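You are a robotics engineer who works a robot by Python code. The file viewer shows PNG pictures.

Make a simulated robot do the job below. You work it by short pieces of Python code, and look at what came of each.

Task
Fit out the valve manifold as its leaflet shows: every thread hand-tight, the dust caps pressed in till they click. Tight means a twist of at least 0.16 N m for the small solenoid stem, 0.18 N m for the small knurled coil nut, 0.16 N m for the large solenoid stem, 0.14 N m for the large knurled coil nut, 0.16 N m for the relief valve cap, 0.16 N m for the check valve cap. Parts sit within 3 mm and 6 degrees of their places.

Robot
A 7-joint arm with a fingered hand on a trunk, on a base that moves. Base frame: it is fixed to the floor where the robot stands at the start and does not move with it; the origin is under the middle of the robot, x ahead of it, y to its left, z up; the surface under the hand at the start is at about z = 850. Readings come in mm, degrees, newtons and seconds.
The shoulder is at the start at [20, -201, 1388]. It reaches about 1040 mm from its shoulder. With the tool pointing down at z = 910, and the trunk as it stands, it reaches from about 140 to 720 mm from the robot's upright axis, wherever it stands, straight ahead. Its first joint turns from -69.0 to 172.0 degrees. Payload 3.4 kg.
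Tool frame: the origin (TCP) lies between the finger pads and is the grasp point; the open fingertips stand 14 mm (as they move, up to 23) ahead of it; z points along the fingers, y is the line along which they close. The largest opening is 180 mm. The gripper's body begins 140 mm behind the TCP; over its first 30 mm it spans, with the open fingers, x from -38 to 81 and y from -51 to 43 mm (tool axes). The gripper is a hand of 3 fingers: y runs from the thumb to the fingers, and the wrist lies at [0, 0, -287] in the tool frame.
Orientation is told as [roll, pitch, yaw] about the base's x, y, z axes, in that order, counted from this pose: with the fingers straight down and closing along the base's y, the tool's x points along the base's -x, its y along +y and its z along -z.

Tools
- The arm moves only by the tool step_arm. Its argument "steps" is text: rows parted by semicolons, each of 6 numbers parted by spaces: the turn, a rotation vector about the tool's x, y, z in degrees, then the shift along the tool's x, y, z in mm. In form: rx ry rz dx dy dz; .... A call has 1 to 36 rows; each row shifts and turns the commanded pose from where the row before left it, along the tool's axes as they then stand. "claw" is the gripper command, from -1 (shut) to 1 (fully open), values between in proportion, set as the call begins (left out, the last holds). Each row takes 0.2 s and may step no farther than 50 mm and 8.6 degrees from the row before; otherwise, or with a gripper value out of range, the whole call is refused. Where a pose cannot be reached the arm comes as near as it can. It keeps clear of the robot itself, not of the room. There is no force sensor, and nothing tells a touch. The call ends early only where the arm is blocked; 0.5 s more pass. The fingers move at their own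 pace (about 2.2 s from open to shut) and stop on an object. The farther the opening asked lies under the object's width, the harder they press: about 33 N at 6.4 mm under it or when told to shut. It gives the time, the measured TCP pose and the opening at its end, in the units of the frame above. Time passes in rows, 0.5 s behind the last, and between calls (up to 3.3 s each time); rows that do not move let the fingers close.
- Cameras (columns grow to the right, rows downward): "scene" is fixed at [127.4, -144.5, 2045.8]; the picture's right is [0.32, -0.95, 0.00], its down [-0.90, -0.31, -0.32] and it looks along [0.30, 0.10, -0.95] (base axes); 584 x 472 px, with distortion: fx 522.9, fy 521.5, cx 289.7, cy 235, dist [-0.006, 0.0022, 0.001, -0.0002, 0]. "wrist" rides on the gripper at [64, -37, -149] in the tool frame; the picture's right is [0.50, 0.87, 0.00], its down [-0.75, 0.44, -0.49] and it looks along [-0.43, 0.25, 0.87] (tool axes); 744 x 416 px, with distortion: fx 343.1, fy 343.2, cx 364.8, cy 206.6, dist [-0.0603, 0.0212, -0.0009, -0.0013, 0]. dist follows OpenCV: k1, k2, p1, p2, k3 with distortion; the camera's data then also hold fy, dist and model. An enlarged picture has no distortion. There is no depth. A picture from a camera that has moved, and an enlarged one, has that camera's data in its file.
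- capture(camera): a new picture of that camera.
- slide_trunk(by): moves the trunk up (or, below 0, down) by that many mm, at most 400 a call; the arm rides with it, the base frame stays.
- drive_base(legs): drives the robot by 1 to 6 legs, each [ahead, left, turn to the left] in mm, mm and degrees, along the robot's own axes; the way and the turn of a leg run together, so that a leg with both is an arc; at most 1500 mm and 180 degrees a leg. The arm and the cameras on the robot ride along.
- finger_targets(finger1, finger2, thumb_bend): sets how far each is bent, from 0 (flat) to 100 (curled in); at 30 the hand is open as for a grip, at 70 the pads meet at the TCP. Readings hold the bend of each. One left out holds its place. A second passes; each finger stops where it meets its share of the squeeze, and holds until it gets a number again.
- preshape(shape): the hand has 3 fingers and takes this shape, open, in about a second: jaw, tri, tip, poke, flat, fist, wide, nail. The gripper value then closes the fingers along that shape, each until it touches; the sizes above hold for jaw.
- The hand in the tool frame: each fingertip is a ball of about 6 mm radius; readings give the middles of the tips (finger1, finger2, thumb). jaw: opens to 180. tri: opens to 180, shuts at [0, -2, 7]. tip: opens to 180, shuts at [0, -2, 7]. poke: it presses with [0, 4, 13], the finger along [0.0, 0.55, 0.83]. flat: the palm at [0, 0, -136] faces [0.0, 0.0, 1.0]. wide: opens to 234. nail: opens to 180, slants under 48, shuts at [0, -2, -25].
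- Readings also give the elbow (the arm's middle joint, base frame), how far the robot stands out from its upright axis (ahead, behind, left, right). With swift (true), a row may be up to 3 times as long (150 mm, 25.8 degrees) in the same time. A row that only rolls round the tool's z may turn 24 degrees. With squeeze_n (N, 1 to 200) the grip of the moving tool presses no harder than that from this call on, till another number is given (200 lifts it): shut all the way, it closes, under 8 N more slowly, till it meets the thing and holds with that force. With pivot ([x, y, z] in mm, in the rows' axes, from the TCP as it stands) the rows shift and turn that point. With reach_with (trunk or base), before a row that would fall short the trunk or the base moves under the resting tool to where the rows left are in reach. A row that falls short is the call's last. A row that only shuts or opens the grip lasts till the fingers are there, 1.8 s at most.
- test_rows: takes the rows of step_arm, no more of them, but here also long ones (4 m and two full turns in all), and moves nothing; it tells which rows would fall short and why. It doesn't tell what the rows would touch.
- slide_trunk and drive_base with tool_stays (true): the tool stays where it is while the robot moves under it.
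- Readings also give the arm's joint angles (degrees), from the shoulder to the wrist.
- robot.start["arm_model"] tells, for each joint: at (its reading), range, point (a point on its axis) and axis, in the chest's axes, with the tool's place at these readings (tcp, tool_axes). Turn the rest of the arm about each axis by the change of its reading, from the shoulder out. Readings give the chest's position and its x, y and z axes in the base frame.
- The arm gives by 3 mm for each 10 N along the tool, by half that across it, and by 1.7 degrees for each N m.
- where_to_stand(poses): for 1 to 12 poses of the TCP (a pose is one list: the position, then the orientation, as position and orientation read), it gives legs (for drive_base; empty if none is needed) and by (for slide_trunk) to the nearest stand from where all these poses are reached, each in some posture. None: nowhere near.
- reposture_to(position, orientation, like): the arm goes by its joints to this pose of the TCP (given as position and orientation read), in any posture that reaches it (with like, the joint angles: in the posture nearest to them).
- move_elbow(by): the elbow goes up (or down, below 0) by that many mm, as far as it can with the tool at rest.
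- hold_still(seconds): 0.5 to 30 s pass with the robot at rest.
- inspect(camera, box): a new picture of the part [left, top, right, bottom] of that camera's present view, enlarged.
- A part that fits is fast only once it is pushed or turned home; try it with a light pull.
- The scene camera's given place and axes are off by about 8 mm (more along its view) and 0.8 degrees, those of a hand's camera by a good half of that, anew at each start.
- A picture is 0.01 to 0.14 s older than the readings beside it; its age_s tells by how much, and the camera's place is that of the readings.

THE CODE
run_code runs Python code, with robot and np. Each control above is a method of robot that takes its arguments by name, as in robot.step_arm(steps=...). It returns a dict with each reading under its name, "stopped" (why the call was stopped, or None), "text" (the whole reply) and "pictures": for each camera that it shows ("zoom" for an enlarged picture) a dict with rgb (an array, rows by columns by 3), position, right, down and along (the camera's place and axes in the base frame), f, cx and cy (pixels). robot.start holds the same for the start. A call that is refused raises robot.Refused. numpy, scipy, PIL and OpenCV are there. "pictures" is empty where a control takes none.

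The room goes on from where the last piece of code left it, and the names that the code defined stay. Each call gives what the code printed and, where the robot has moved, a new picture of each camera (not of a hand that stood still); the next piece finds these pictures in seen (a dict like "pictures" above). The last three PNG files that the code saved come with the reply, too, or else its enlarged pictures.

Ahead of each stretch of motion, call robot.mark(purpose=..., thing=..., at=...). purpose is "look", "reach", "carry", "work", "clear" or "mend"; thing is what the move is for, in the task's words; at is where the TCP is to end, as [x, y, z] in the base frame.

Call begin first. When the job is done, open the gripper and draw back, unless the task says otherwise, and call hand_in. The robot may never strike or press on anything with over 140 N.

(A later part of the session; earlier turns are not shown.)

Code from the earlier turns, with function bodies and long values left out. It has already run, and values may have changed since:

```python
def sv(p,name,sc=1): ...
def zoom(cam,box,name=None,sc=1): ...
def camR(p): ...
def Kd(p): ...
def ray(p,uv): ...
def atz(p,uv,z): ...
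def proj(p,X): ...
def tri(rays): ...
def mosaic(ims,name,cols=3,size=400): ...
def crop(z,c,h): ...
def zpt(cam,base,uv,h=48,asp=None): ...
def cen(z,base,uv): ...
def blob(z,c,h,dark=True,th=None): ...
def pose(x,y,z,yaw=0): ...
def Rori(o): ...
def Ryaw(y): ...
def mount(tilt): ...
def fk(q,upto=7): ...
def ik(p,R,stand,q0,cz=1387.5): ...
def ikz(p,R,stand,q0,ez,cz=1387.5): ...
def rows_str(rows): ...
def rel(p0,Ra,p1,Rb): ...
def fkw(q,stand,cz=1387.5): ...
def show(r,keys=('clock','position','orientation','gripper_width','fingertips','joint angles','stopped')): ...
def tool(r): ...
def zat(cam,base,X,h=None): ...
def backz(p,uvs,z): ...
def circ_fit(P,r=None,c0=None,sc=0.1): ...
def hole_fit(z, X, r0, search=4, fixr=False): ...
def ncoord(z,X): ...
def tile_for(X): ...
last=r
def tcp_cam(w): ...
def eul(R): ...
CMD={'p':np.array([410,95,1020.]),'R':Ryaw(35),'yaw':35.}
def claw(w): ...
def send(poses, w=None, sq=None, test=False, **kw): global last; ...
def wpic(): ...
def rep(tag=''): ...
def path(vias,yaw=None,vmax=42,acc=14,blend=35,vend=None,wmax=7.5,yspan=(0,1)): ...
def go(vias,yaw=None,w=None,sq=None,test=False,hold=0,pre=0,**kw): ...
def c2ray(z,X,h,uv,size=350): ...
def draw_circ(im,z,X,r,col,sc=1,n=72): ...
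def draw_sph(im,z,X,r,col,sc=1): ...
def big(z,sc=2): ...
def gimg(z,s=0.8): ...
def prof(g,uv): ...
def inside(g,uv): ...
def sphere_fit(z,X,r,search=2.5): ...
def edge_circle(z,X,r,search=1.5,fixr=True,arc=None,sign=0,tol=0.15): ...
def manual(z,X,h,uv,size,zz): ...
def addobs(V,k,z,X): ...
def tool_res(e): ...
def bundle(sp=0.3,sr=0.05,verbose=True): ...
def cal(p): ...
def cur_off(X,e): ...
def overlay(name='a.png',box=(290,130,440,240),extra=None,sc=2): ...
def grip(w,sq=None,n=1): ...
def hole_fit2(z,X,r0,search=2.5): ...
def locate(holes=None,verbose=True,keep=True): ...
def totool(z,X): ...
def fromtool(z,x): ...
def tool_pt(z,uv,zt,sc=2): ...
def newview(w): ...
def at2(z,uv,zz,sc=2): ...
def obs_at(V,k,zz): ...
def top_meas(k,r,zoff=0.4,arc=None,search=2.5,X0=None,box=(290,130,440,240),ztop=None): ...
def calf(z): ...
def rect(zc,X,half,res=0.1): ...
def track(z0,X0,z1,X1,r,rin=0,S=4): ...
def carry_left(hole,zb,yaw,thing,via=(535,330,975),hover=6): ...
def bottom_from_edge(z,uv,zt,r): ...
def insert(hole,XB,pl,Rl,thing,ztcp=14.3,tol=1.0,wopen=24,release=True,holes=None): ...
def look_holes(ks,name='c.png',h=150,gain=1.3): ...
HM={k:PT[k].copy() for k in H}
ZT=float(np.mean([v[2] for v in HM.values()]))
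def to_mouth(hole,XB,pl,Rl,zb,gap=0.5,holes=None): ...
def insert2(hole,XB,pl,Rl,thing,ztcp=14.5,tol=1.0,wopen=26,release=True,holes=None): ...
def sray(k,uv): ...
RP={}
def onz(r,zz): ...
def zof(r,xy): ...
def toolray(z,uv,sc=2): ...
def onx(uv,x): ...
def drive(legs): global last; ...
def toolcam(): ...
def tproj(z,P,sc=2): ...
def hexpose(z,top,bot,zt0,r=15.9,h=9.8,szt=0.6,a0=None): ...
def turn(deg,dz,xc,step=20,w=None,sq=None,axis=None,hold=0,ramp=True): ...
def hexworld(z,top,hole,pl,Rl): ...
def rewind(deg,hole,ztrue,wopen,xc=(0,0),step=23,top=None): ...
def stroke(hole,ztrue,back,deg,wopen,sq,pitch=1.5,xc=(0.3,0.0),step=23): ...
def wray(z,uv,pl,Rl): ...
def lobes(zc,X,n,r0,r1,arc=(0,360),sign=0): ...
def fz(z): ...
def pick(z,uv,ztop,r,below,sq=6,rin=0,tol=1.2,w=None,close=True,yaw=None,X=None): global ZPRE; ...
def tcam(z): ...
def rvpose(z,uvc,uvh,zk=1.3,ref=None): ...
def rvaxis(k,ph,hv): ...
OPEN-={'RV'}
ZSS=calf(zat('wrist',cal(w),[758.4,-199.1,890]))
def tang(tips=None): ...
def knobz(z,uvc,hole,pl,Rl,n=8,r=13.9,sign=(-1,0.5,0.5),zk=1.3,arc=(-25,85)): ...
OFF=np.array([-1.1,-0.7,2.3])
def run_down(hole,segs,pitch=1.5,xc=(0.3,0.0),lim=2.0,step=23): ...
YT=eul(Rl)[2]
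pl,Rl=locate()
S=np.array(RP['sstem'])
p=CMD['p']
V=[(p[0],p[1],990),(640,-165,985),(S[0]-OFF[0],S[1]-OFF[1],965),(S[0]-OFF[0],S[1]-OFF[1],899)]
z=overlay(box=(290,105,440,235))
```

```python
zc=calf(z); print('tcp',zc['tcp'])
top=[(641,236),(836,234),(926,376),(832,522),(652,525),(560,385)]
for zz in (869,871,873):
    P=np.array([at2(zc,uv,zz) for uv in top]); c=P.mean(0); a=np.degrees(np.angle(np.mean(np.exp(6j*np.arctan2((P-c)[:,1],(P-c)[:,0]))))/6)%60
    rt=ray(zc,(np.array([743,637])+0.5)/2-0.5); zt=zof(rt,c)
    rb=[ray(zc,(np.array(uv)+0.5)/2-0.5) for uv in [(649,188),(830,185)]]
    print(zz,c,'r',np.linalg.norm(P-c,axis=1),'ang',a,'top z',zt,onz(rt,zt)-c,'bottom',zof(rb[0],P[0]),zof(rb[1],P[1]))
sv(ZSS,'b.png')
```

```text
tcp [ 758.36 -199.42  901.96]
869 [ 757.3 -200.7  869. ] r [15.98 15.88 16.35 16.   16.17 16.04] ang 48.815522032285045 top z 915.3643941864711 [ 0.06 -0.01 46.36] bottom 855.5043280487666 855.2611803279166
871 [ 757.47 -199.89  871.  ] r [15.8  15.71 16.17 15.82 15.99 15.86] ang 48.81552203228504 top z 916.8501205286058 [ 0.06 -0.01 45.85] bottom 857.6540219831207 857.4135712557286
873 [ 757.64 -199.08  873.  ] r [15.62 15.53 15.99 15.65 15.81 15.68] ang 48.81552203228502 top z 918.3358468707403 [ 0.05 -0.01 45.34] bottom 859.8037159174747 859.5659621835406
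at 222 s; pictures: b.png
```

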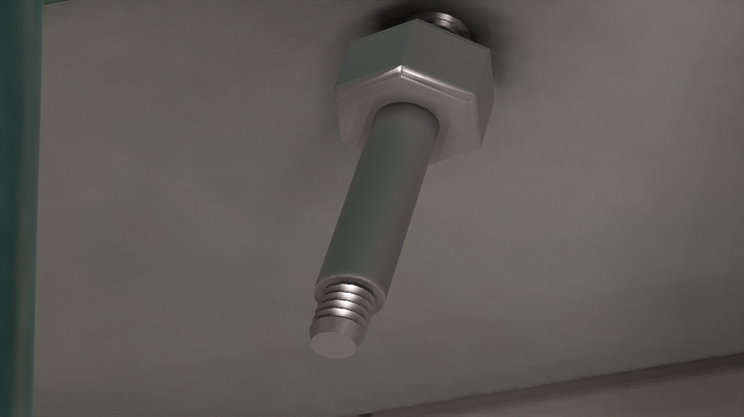

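```python
zs=cal(ZSS) if 'tcp' not in ZSS else ZSS
print(zs['position'], ZSS.keys())
r1=ray(zs,np.array([333,345.])); r2=ray(zc,(np.array([743,637])+0.5)/2-0.5)
print(tri([r1,r2]))
for uv in [(401,66),(416,18),(474,95),(492,50),(336,88),(481,146)]:
    ra=ray(zs,np.array(uv,float))
    best=[]
    for j,t in enumerate(top+[(649,188),(830,185)]):
        rb=ray(zc,(np.array(t)+0.5)/2-0.5); X=tri([ra,rb]); best.append((j,X))
    print(uv,[ (j,np.round(X[0],1),np.round(X[1],2)) if isinstance(X,tuple) else (j,X) for j,X in best])
```

```text
[ 440.57  -36.47 1120.45] dict_keys(['position', 'right', 'down', 'along', 'f', 'cx', 'cy', 'age_s', 'rgb', 'tcp', 'tR'])
(array([ 757.68, -199.07,  917.51]), [0.4172146422780708, 0.41721464227809407])
(401, 66) [(0, array([ 749.7, -193.4,  864.3]), array([6.01, 6.01])), (1, array([ 766.2, -201.7,  850.7]), array([6.31, 6.31])), (2, array([ 773.6, -212.8,  845.5]), array([0.53, 0.53])), (3, array([ 762.9, -213.6,  856.8]), array([7.39, 7.39])), (4, array([ 747.6, -205. ,  869.2]), array([6.85, 6.85])), (5, array([ 742.1, -196.1,  871.5]), array([0.46, 0.46])), (6, array([ 750.6, -191.6,  863.5]), array([8.1, 8.1])), (7, array([ 765.9, -199.1,  850.9]), array([8.57, 8.57]))]
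(416, 18) [(0, array([ 748.9, -195. ,  853.6]), array([4.3, 4.3])), (1, array([ 766.3, -204. ,  838.6]), array([4.52, 4.52])), (2, array([ 774. , -215.5,  833.2]), array([2.76, 2.76])), (3, array([ 762.5, -216. ,  846.1]), array([9.91, 9.91])), (4, array([ 746.5, -206.9,  859.5]), array([9.22, 9.22])), (5, array([ 740.9, -197.7,  861.7]), array([2.46, 2.46])), (6, array([ 750. , -193.2,  852.6]), array([6.5, 6.5])), (7, array([ 766. , -201.3,  838.7]), array([6.92, 6.92]))]
(474, 95) [(0, array([ 752.2, -184.3,  871.4]), array([0.59, 0.59])), (1, array([ 768. , -191.8,  858.8]), array([0.64, 0.64])), (2, array([ 774.4, -201.3,  855.6]), array([7.25, 7.25])), (3, array([ 763.8, -201.7,  867.2]), array([13.48, 13.48])), (4, array([ 749.5, -194.3,  878.2]), array([12.7, 12.7])), (5, array([ 744.6, -186.6,  879.2]), array([6.58, 6.58])), (6, array([ 753.2, -182.8,  870.3]), array([1.39, 1.39])), (7, array([ 767.9, -189.6,  858.6]), array([1.52, 1.52]))]
(492, 50) [(0, array([ 751.5, -185.2,  861.9]), array([2.7, 2.7])), (1, array([ 768.1, -193.1,  848.2]), array([2.86, 2.86])), (2, array([ 774.6, -202.8,  845.1]), array([9.88, 9.88])), (3, array([ 763.3, -203. ,  858.1]), array([16.31, 16.31])), (4, array([ 748.4, -195.3,  869.8]), array([15.37, 15.37])), (5, array([ 743.5, -187.4,  870.6]), array([8.93, 8.93])), (6, array([ 752.7, -183.6,  860.6]), array([0.63, 0.63])), (7, array([ 768. , -190.8,  847.8]), array([0.58, 0.58]))]
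(336, 88) [(0, array([ 748.2, -198. ,  869. ]), array([12.09, 12.09])), (1, array([ 764.4, -206.4,  855.9]), array([12.71, 12.71])), (2, array([ 772.3, -218.1,  849.5]), array([6.12, 6.12])), (3, array([ 762.2, -219.5,  859.3]), array([0.91, 0.91])), (4, array([ 746.9, -210.7,  871.6]), array([0.67, 0.67])), (5, array([ 741.1, -201.1,  874.9]), array([5.57, 5.57])), (6, array([ 749. , -196.1,  868.5]), array([14.15, 14.15])), (7, array([ 763.9, -203.6,  856.6]), array([14.91, 14.91]))]
(481, 146) [(0, array([ 753.5, -180.7,  882.2]), array([0.8, 0.8])), (1, array([ 768.3, -187.5,  870.9]), array([0.85, 0.85])), (2, array([ 774.3, -196.3,  868.2]), array([7.04, 7.04])), (3, array([ 764.4, -196.8,  878.7]), array([12.87, 12.87])), (4, array([ 751. , -190.1,  888.5]), array([12.17, 12.17])), (5, array([ 746.4, -182.9,  889.3]), array([6.43, 6.43])), (6, array([ 754.5, -179.2,  881.2]), array([1.06, 1.06])), (7, array([ 768.2, -185.4,  870.7]), array([1.17, 1.17]))]
at 222 s; pictures: none, as the robot has not moved
```

```python
z,zt=pick(z,None,871.4,15.8,4.5,sq=10,rin=7,w=42,yaw=229,X=np.array([757.5,-199.7,871.4]))
print(zt)
```

```text
top [ 757.5 -199.7  871.4] move [ -0.86  -0.28 -28.06] dev [-0.06 -0.29  0.66]
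offset [ 0.93  0.85 -2.6 ] score 0.90
offset [ 0.76  0.65 -2.57] score 0.90
 t 225.8 cmd [ 759.42 -198.13  871.27] dev [-3.76 -0.6   2.05] rot [ 0.17  0.15 -0.26] read [-2.72 -2.47  3.63] 
   w 23.7 tips [[15.4, 9.7, 7.0], [-15.1, 9.7, 7.1], [0.0, -16.3, 7.4]] q [64.6, 37.7, -77.0, 55.7, -105.1, 76.3, -113.0] yaw 229
2.566223859256411
at 226 s; pictures: scene, wrist, b.png, a.png
```

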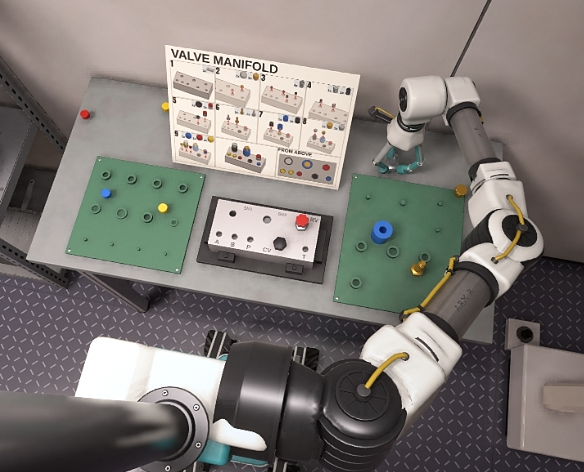

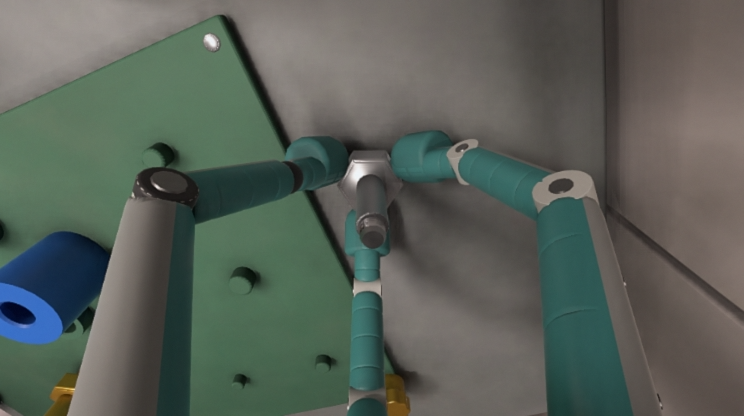

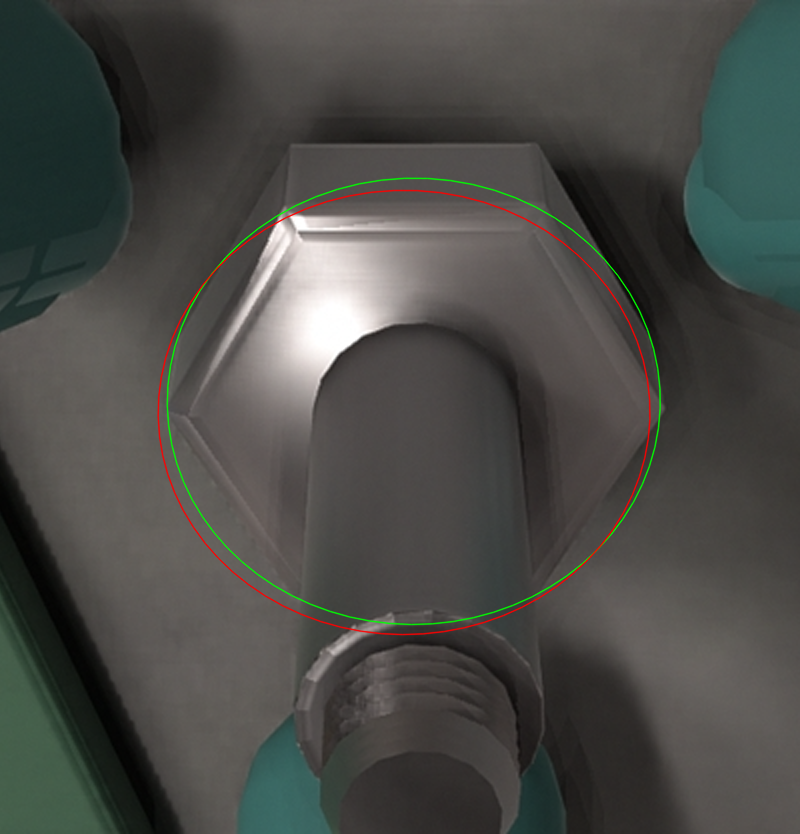

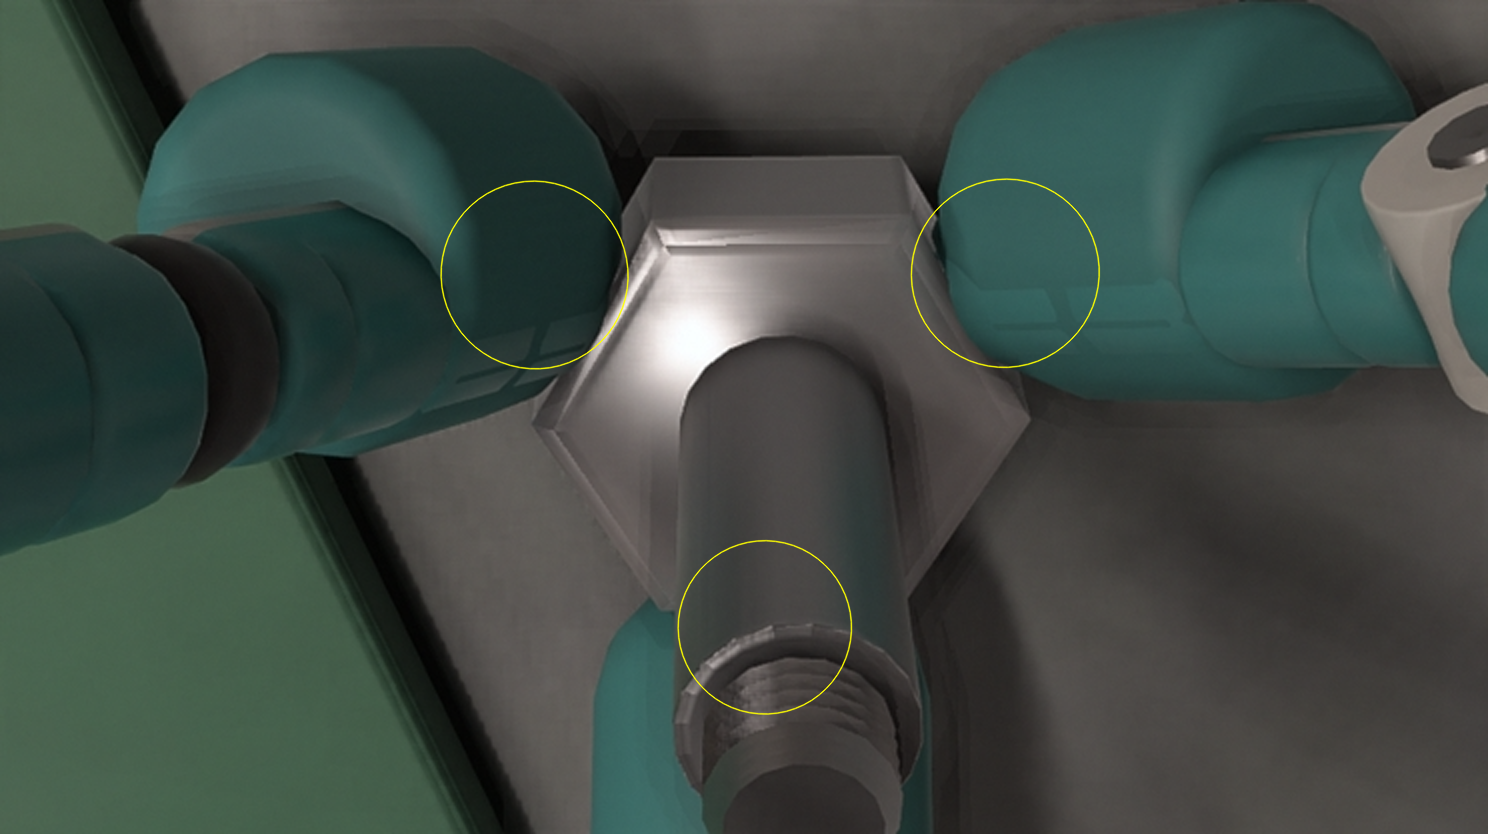

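```python
t=HM['SV1']; p=CMD['p'].copy()
robot.mark(purpose='carry',thing='small solenoid stem',at=[float(t[0]),float(t[1]),ZT+18])
V=[(p[0],p[1],935),(640,-140,990),(t[0]+1.1,t[1]+0.7-3,988),(t[0]+1.1,t[1]+0.7,ZT+23.3+5-2.3)]
print(go(V,332,test=True,blend=50,acc=10,vend=7,yspan=(0.05,0.92)))
go(V,332,blend=50,acc=10,vend=7,yspan=(0.05,0.92)); rep(); pl,Rl=locate(['A','B','P','T','SV2']); print(pl-t)
z=overlay(box=(285,135,445,255))
```

```text
every row is in reach
fingertips at the last pose, as now bent (base frame): [[482.0, 132.0, 944.0], [509.0, 117.0, 944.0], [483.0, 101.0, 944.0]]
 t 229.8 cmd [491.92 116.16 948.68] dev [-2.47 -0.01  2.61] rot [ 0.03  0.09 -0.3 ] read [-2.12  0.34  3.22] 
   w 22.9 tips [[15.4, 9.7, 7.0], [-15.1, 8.8, 7.3], [0.0, -16.3, 7.4]] q [71.1, 16.7, -88.9, 95.1, -108.6, 87.3, -154.7] yaw 332
locate {'A': 90, 'B': 90, 'P': 90, 'T': 72} corr [-0.01 -0.85 -0.28  0.03  0.    0.01] sd [0.07 0.05 0.25] cost 0.5 
   true-cmd [-2.48 -0.85  2.32] rot [ 0.05  0.09 -0.29]
[-1.38 -0.15 28.32]
at 230 s; pictures: scene, wrist, a.png
```

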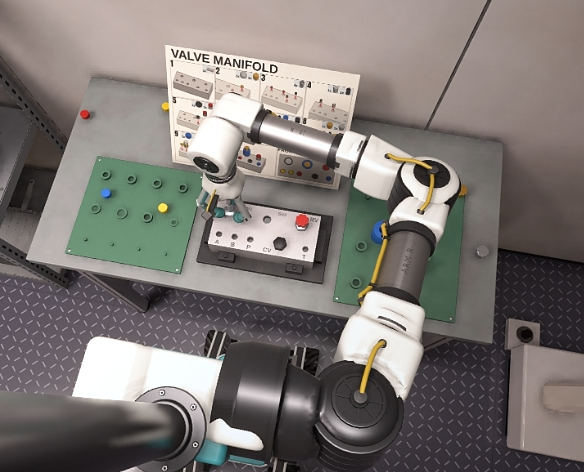

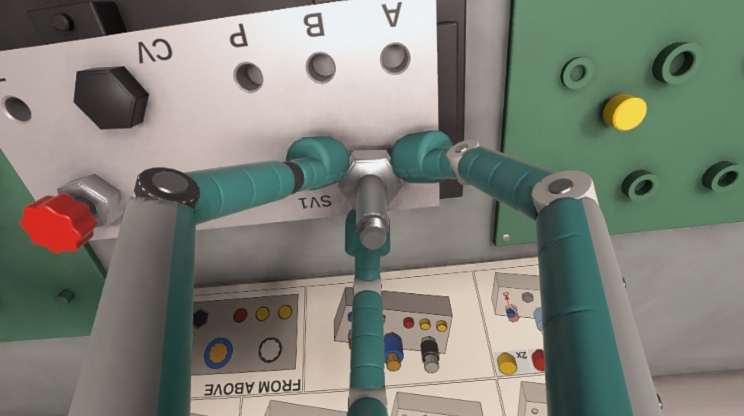

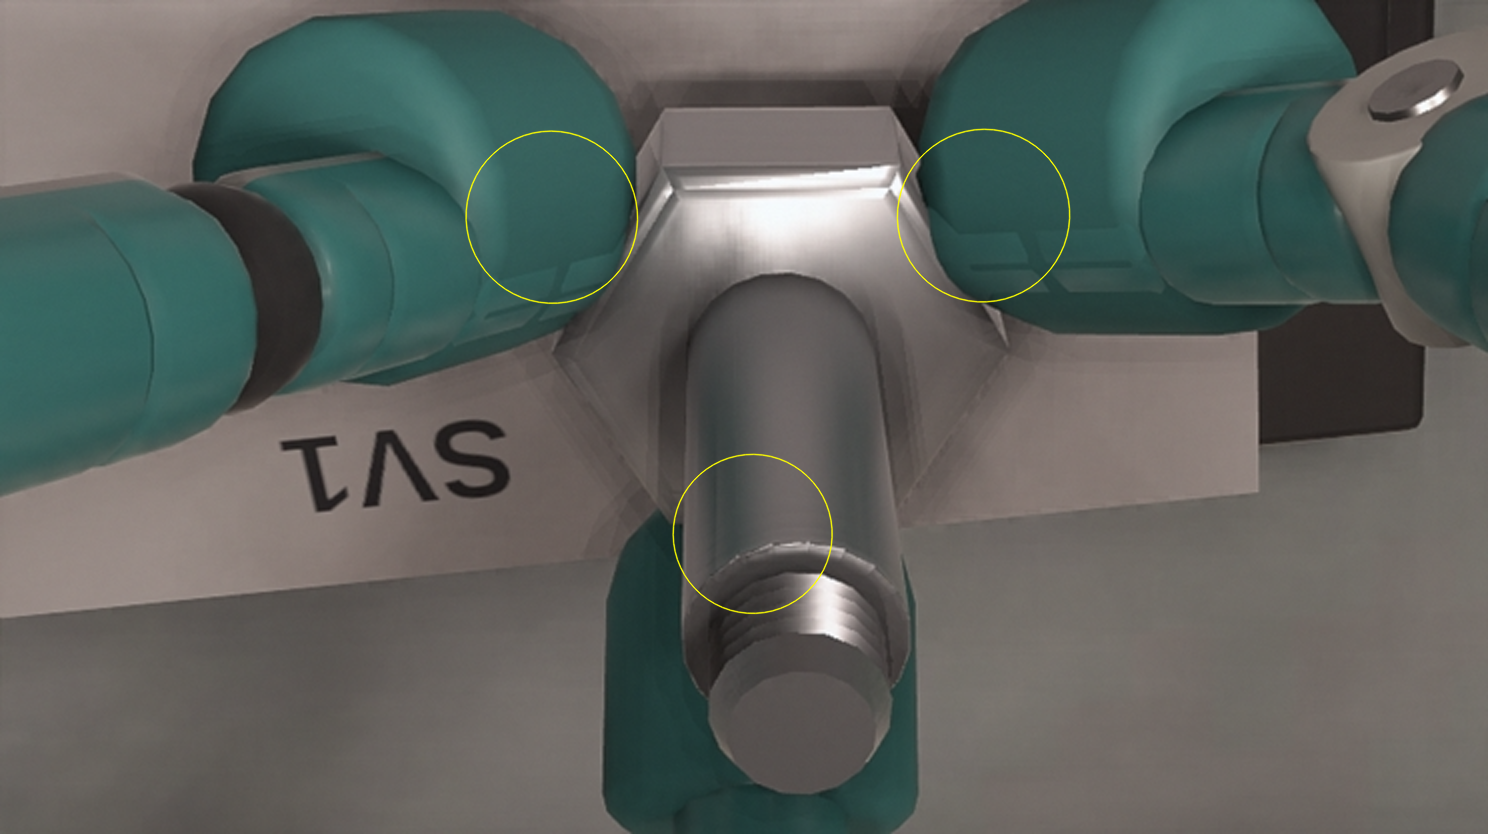

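```python
c,ax,an=hexpose(z,{0:(664,168),1:(896,166),2:(1009,347),3:(899,512),5:(551,351)},{0:(664,108),1:(891,106)},2.6,r=15.85,h=10)
Ht=np.mean([tool_pt(z,uv,c[2]) for uv in [(1009,347),(551,351)]],0)
for L in (45,46,47):
    Tp=tool_pt(z,(802,733),c[2]-L); print(L,Tp,Ht,(c-Tp)/L*57.3)
```

```text
hex centre [1.46 1.52 2.15] tilt [0.78 3.1 ] angle -61.5 r 15.92 cost 17.7
45 [  0.72   2.39 -42.85] [1.34 1.43 2.15] [ 0.93 -1.11 57.3 ]
46 [  1.32   2.01 -43.85] [1.34 1.43 2.15] [ 0.18 -0.61 57.3 ]
47 [  1.91   1.63 -44.85] [1.34 1.43 2.15] [-0.55 -0.13 57.3 ]
at 230 s; pictures: none, as the robot has not moved
```

```python
OPEN.discard('SV1'); XB=np.array([1.4,1.35,23.2])
pl,Rl,e=to_mouth('SV1',XB,pl,Rl,23.2,gap=0.5)
if np.hypot(*e[:2])<1.0:
    go([CMD['p']+[-0.7*e[0],-0.7*e[1],-7.0]],vmax=2.5,acc=2.5)
    pl,Rl=locate(); print('after',pl+Rl@XB-HM['SV1'])
rep(); z=overlay(box=(285,135,445,255))
```

```text
move [ 1.39 -1.94 -4.62]
locate {'A': 90, 'P': 90, 'B': 90} corr [ 0.08 -0.24 -0.05  0.   -0.   -0.01] sd [0.06 0.08 0.25] cost 0.1 
   true-cmd [-0.65 -0.65  1.79] rot [ 0.03  0.   -0.35]
err [ 1.25 -0.02 -0.03]
 t 231.0 cmd [493.31 114.23 944.06] dev [-0.73 -0.41  1.84] rot [ 0.03  0.   -0.34] read [-0.41 -1.13  1.94] 
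   w 22.9 tips [[15.4, 9.7, 7.0], [-15.1, 8.8, 7.3], [0.0, -16.3, 7.4]] q [70.8, 17.0, -89.2, 94.6, -108.9, 86.8, -155.3] yaw 332
at 231 s; pictures: scene, wrist, a.png
```

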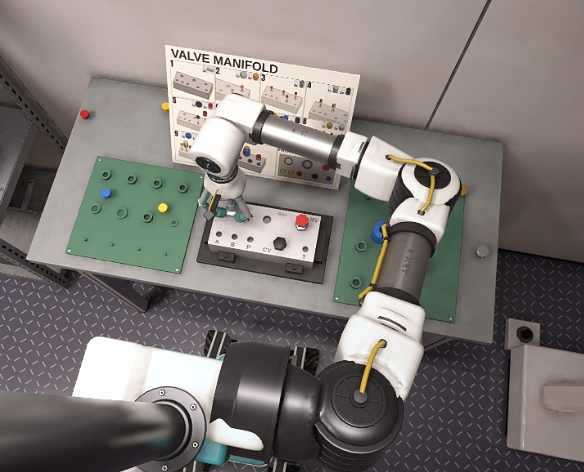

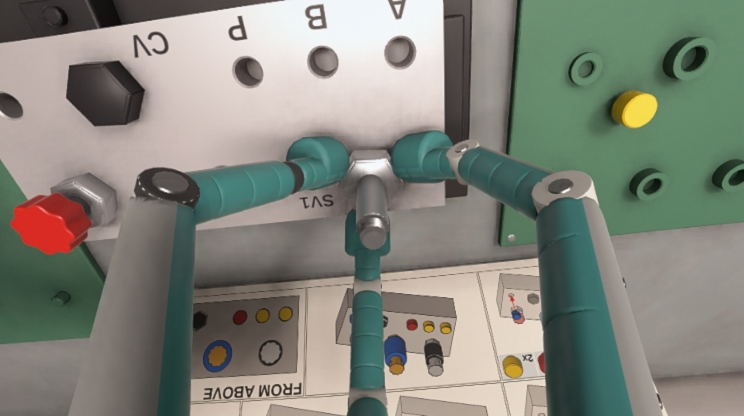

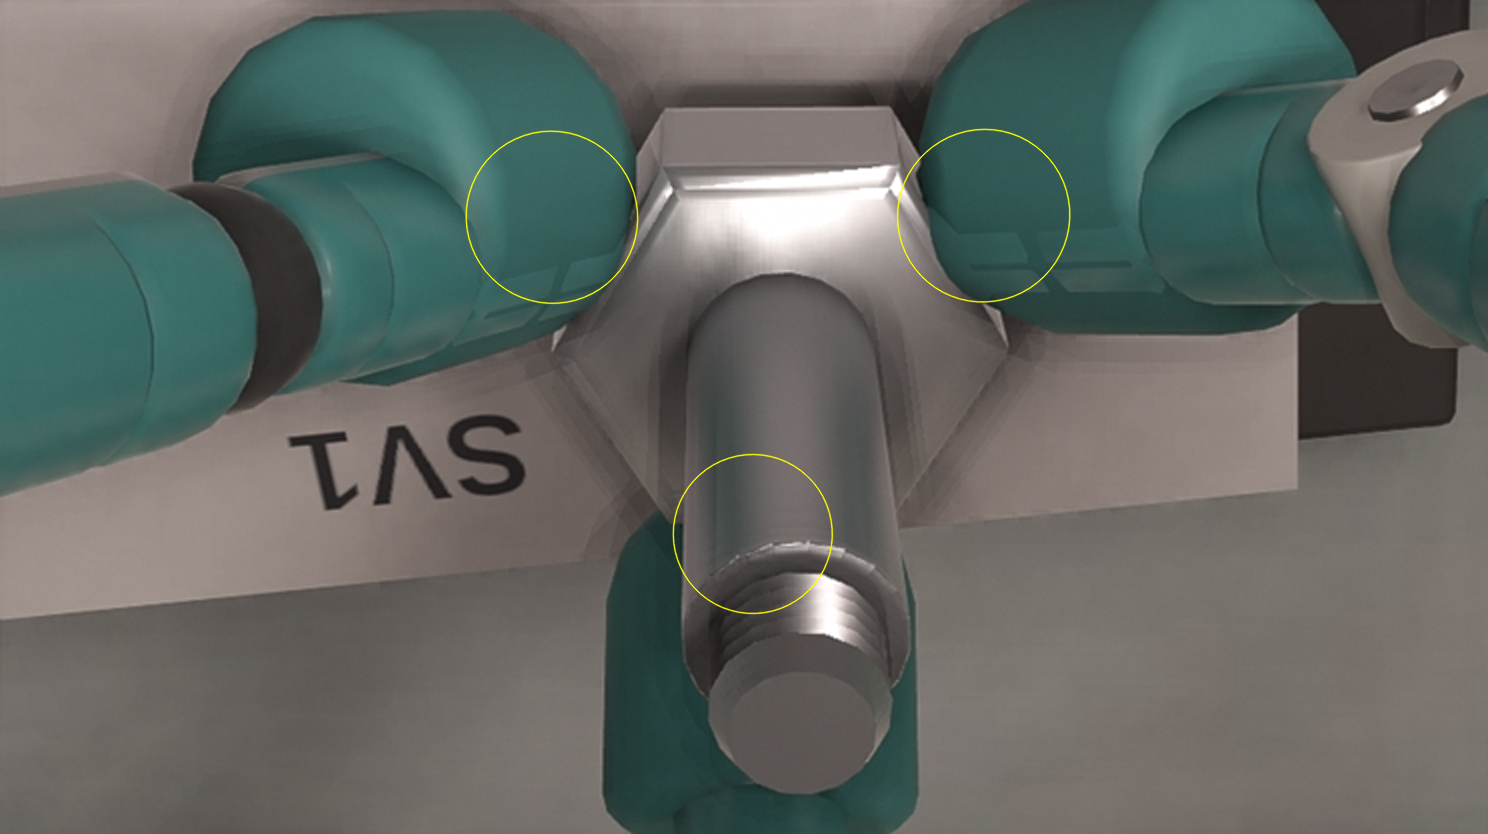

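```python
p=CMD['p'].copy(); R_=CMD['R']
send([(p+[-0.95,0,-0.3],R_),(p+[-0.95,0,-1.5],R_),(p+[-0.95,0,-3.5],R_),(p+[-0.95,0,-5.5],R_),(p+[-0.95,0,-6.8],R_)])
pl,Rl=locate(); print('after',pl+Rl@XB-HM['SV1'])
rep(); z=overlay(box=(285,135,445,255))
```

```text
locate {'A': 90, 'P': 90, 'B': 90} corr [ 1.47  0.19  0.14 -0.   -0.    0.06] sd [0.06 0.08 0.25] cost 1.1 
   true-cmd [-1.11 -0.97  3.04] rot [ 0.16  0.12 -0.35]
after [-0.21 -0.29 -5.58]
 t 232.4 cmd [492.36 114.23 937.26] dev [-2.58 -1.16  2.9 ] rot [ 0.16  0.12 -0.41] read [ 0.04 -1.13  3.84] 
   w 22.9 tips [[15.4, 9.7, 7.0], [-14.0, 10.0, 7.3], [0.0, -16.3, 7.4]] q [70.4, 17.0, -89.5, 94.6, -109.3, 86.3, -155.3] yaw 332
at 232 s; pictures: scene, wrist, a.png
```

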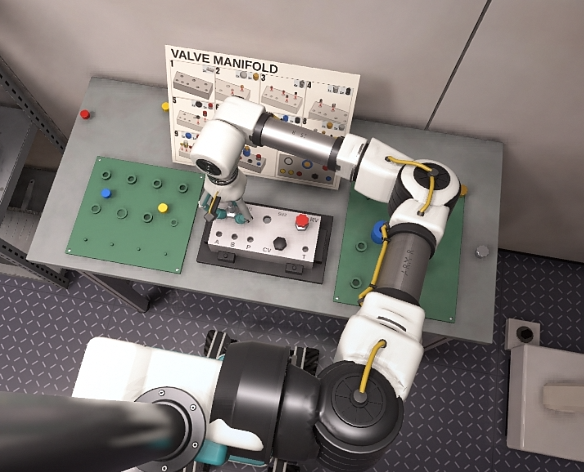

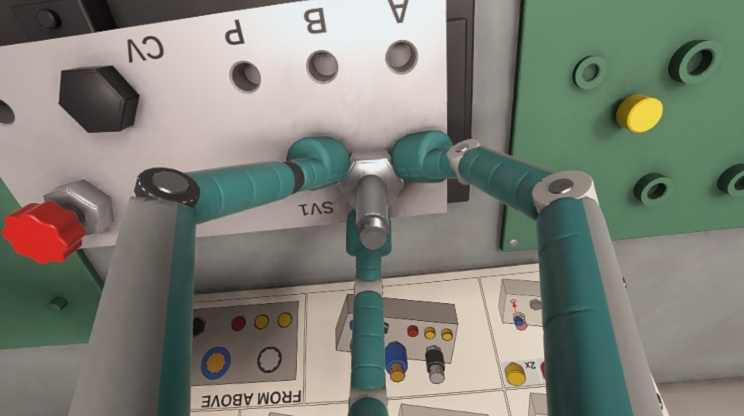

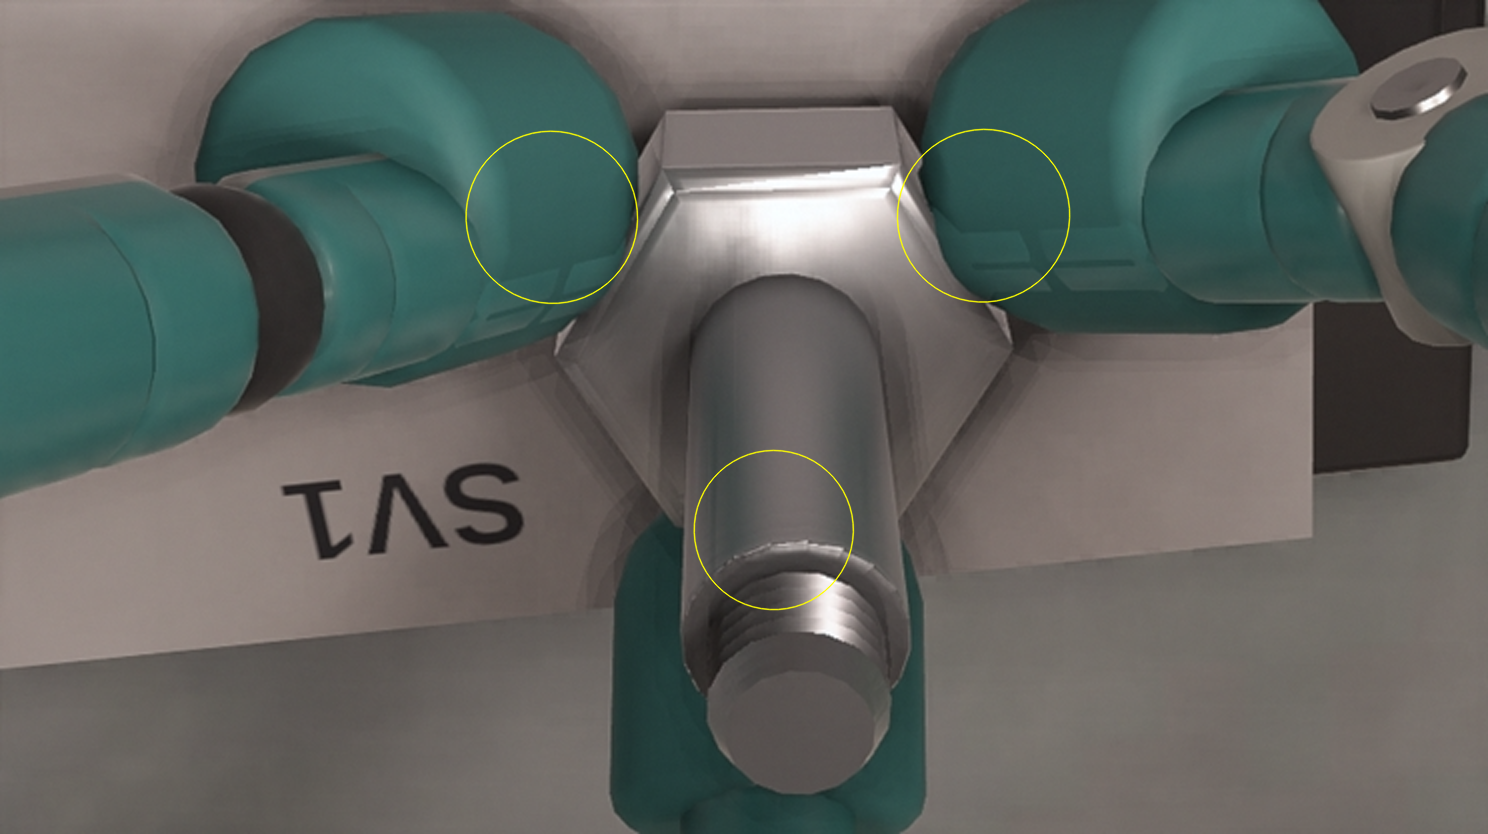

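```python
SBOX=(285,135,445,255)
def topz(z,uv,hole,pl,Rl):
    ra=wray(z,uv,pl,Rl); zz=zof(ra,HM[hole]); print('top above %.2f lateral %.2f'%(zz-ZT,np.linalg.norm((onz(ra,zz)-HM[hole])[:2]))); return zz-ZT
topz(z,(801,733),'SV1',pl,Rl)
hexworld(z,[(664,168),(897,165),(1013,345),(900,512),(674,520),(554,352)],'SV1',pl,Rl)
robot.mark(purpose='work',thing='small solenoid stem',at=[490.8,115.5,939.0])
xc=np.array([1.4,1.35])
turn(323,-2.0,xc,step=23,axis=HM['SV1']-OFF)
pl,Rl=locate(); print('tcp',pl-HM['SV1']); rep(); print(tang()); z=overlay(box=SBOX)
```

```text
top above 61.92 lateral 0.02
edge above top 15.15 lateral 0.03 r 15.85 angle 33.0
locate {'A': 90, 'P': 67, 'B': 90, 'SV2': 80} corr [-0.11 -1.28  0.65 -0.01 -0.    0.13] sd [0.05 0.06 0.16] cost 1.6 
   true-cmd [-1.7  -0.66  3.38] rot [ 0.21 -0.11 -0.14]
tcp [ 1.   -1.07 15.96]
 t 236.1 cmd [493.51 115.05 935.26] dev [-1.59  0.62  2.73] rot [ 0.22 -0.11 -0.27] read [-1.51 -1.25  3.44] 
   w 23.2 tips [[15.4, 9.7, 7.0], [-14.9, 8.9, 7.6], [0.0, -16.3, 7.4]] q [49.9, 14.0, -63.9, 96.3, -128.8, 105.1, 157.1] yaw 9
[-0.700446416709056, 0.25762609368150535]
at 236 s; pictures: scene, wrist, a.png
```

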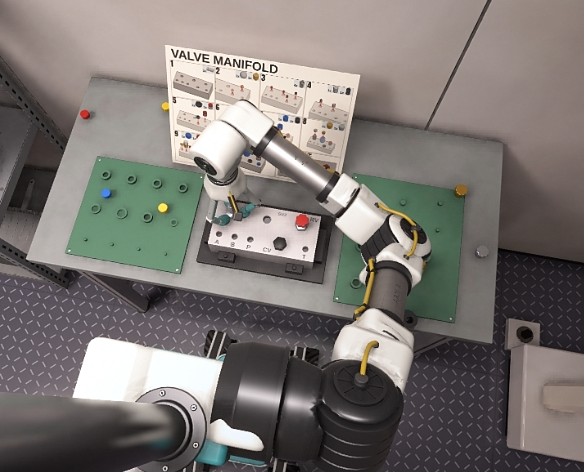

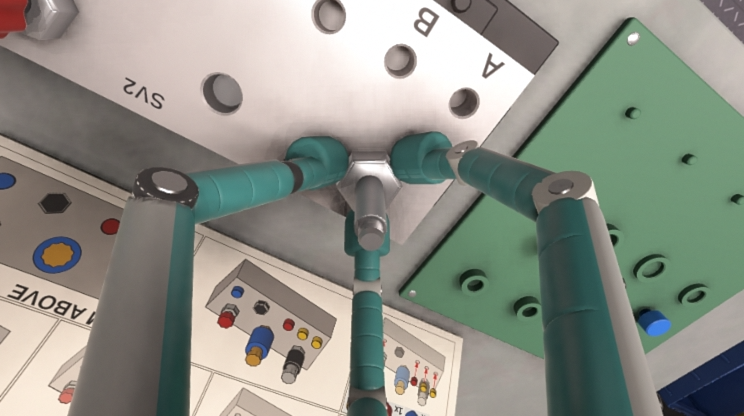

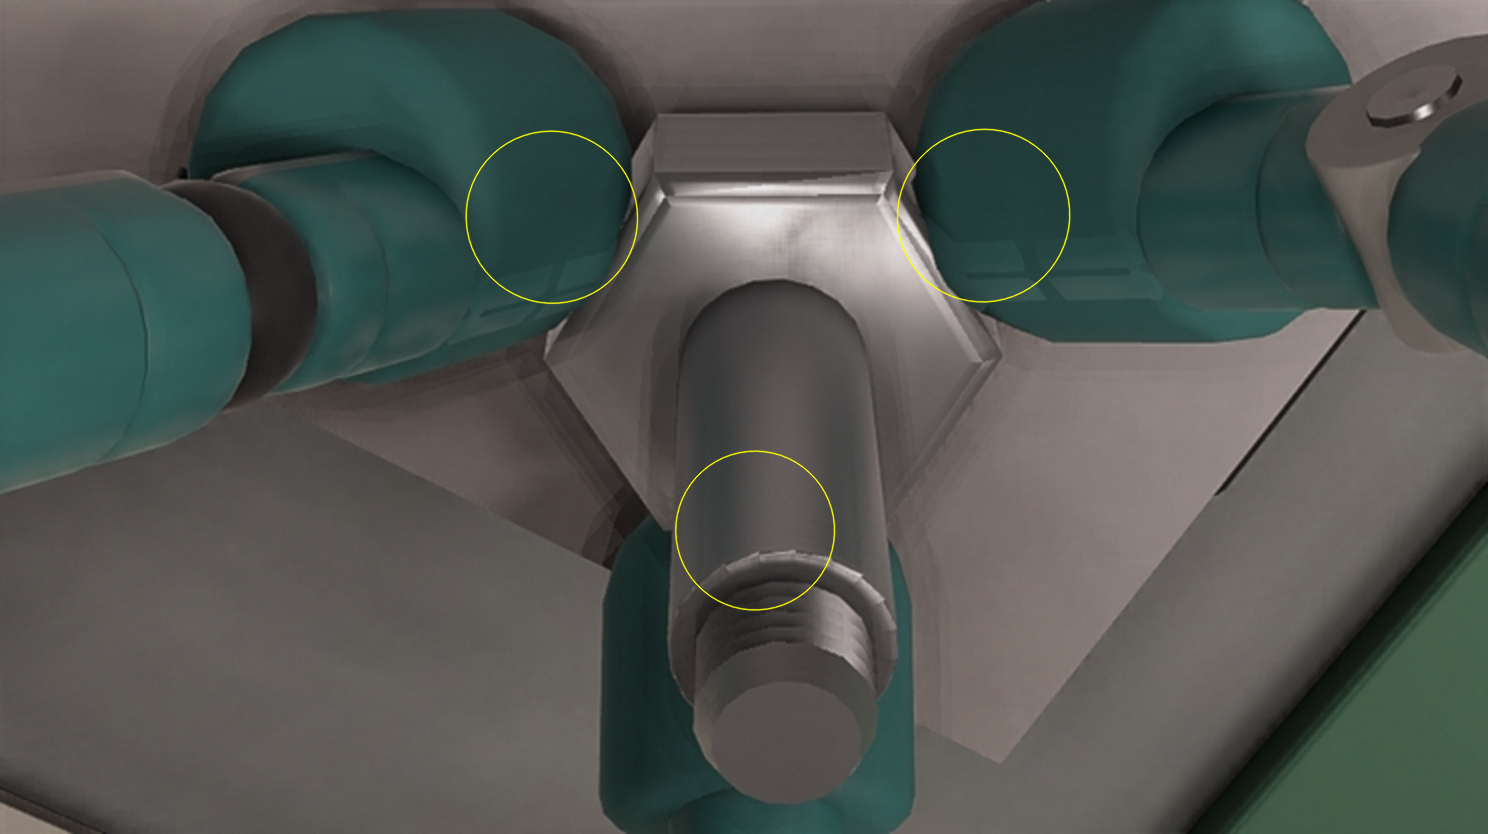

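```python
topz(z,(786,742),'SV1',pl,Rl)
hexworld(z,[(656,173),(890,171),(1002,355),(889,519),(662,522),(544,356)],'SV1',pl,Rl)
```

```text
top above 60.35 lateral 0.01
edge above top 13.90 lateral 0.03 r 15.83 angle 9.5
at 236 s; pictures: none, as the robot has not moved
```

```python
rewind(300,'SV1',16.9,42,xc=(0.6,0.5)); grip(0,12); print(tang())
turn(300,-1.25,np.array([0.6,0.5]),step=23,axis=HM['SV1']-OFF)
pl,Rl=locate(); print('tcp',pl-HM['SV1']); rep(); print(tang()); z=overlay(box=SBOX)
```

```text
[-0.31384387633061284, 0.3808311744383932]
locate {'A': 90, 'P': 67, 'B': 90, 'SV2': 80} corr [ 1.44 -0.29 -0.66 -0.01 -0.02  0.12] sd [0.05 0.06 0.16] cost 1.7 
   true-cmd [-0.71 -1.26  1.61] rot [ 0.04  0.23 -0.21]
tcp [ 1.06 -0.96 14.96]
 t 246.4 cmd [492.59 115.76 936.03] dev [-2.16 -0.97  2.26] rot [ 0.06  0.25 -0.33] read [ 0.21 -1.76  2.87] 
   w 23.2 tips [[16.0, 9.6, 7.7], [-15.0, 9.1, 6.9], [-0.1, -16.0, 7.0]] q [50.3, 14.1, -64.5, 95.8, -128.2, 104.7, 157.3] yaw 9
[-0.31384387633061284, 0.3808311744383932]
at 246 s; pictures: scene, wrist, a.png
```

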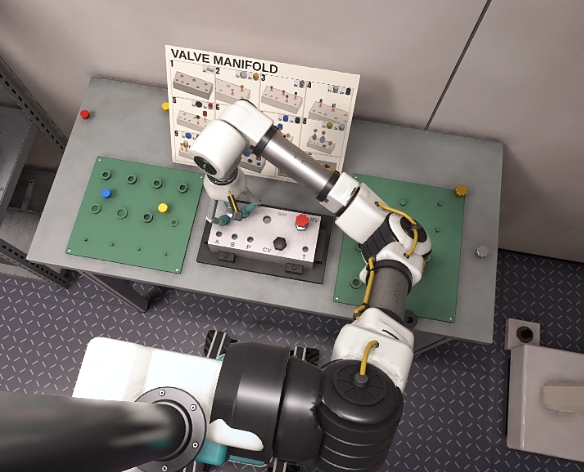

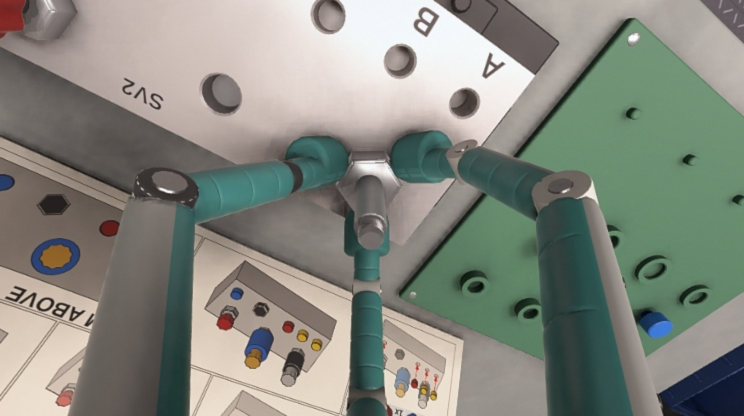

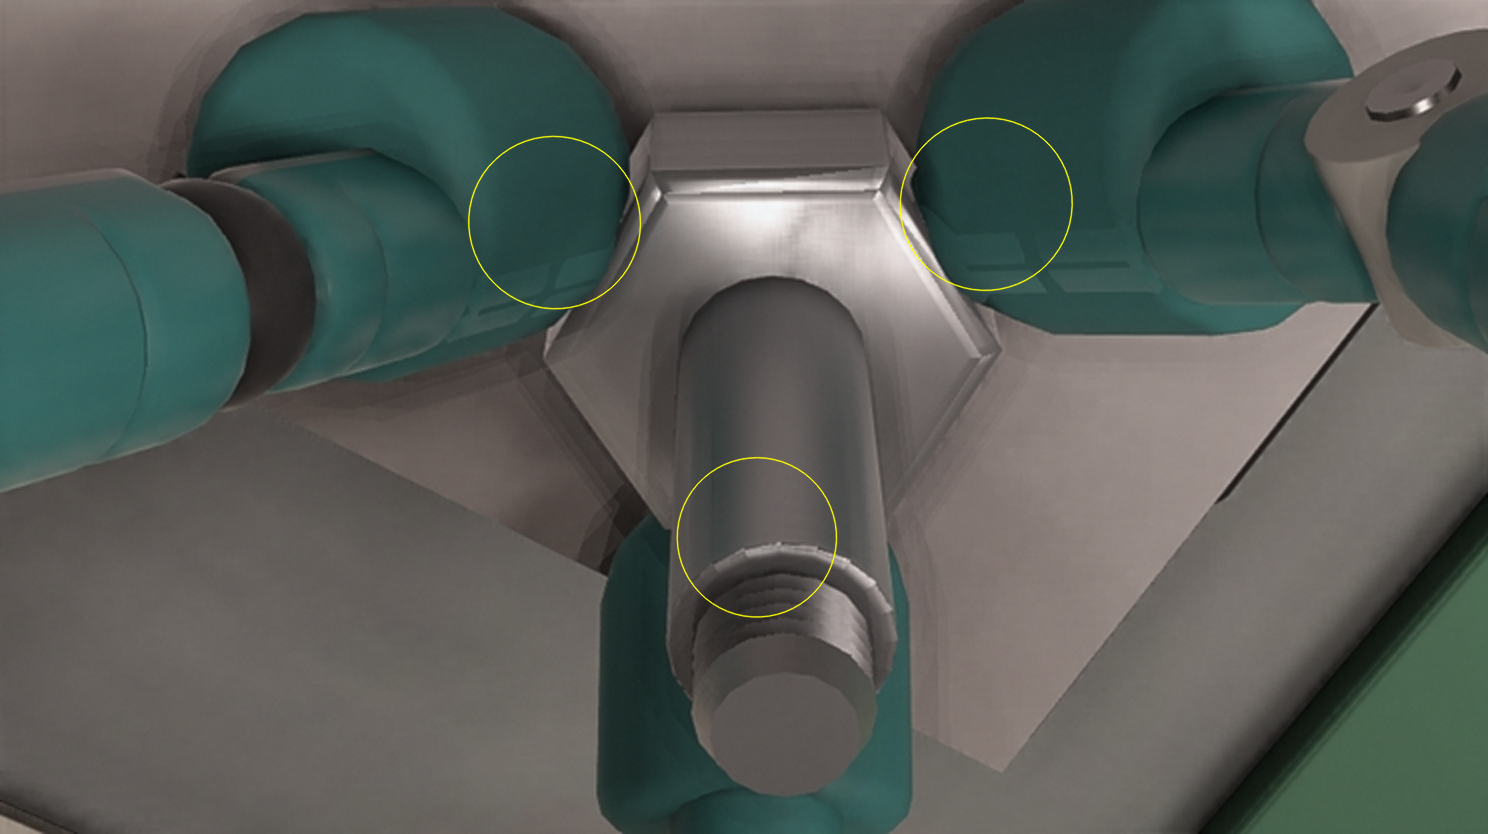

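```python
topz(z,(785,734),'SV1',pl,Rl)
rewind(300,'SV1',16.4,42,xc=(0.8,0.7)); grip(0,14); print(tang())
hit=run_down('SV1',[186,38,38,38],xc=(0.8,0.7),lim=1.6)
pl,Rl=locate(); print('tcp',pl-HM['SV1']); rep(); z=overlay(box=SBOX)
```

```text
top above 59.19 lateral 0.07
[-0.8932667397366085, 0.4442286340599493]
turned 186 yaw 123 tang [-0.6   0.44] w 24.2 tipz [7.4, 5.8, 6.4] yawerr -0.21
turned 38 yaw 85 tang [-0.6   0.44] w 24.0 tipz [7.4, 5.8, 6.4] yawerr -0.35
turned 38 yaw 47 tang [1.37 0.44] w 23.8 tipz [7.2, 5.8, 6.4] yawerr -0.59
turned 38 yaw 9 tang [-0.9   0.44] w 23.7 tipz [6.7, 5.8, 6.9] yawerr -0.30
locate {'A': 90, 'P': 67, 'B': 90, 'SV2': 80} corr [ 0.19  0.84 -0.24  0.01  0.    0.08] sd [0.05 0.06 0.16] cost 0.8 
   true-cmd [-0.61 -1.56  1.42] rot [ 0.02  0.02 -0.22]
tcp [ 1.39 -1.43 14.27]
 t 257.9 cmd [492.82 115.6  935.53] dev [-0.8  -2.41  1.65] rot [ 0.01  0.02 -0.3 ] read [-0.72 -2.5   2.87] 
   w 23.7 tips [[15.7, 10.1, 6.7], [-14.7, 9.0, 5.8], [-0.1, -16.0, 6.9]] q [50.8, 14.5, -65.3, 96.0, -127.7, 104.0, 157.7] yaw 9
at 258 s; pictures: scene, wrist, a.png
```

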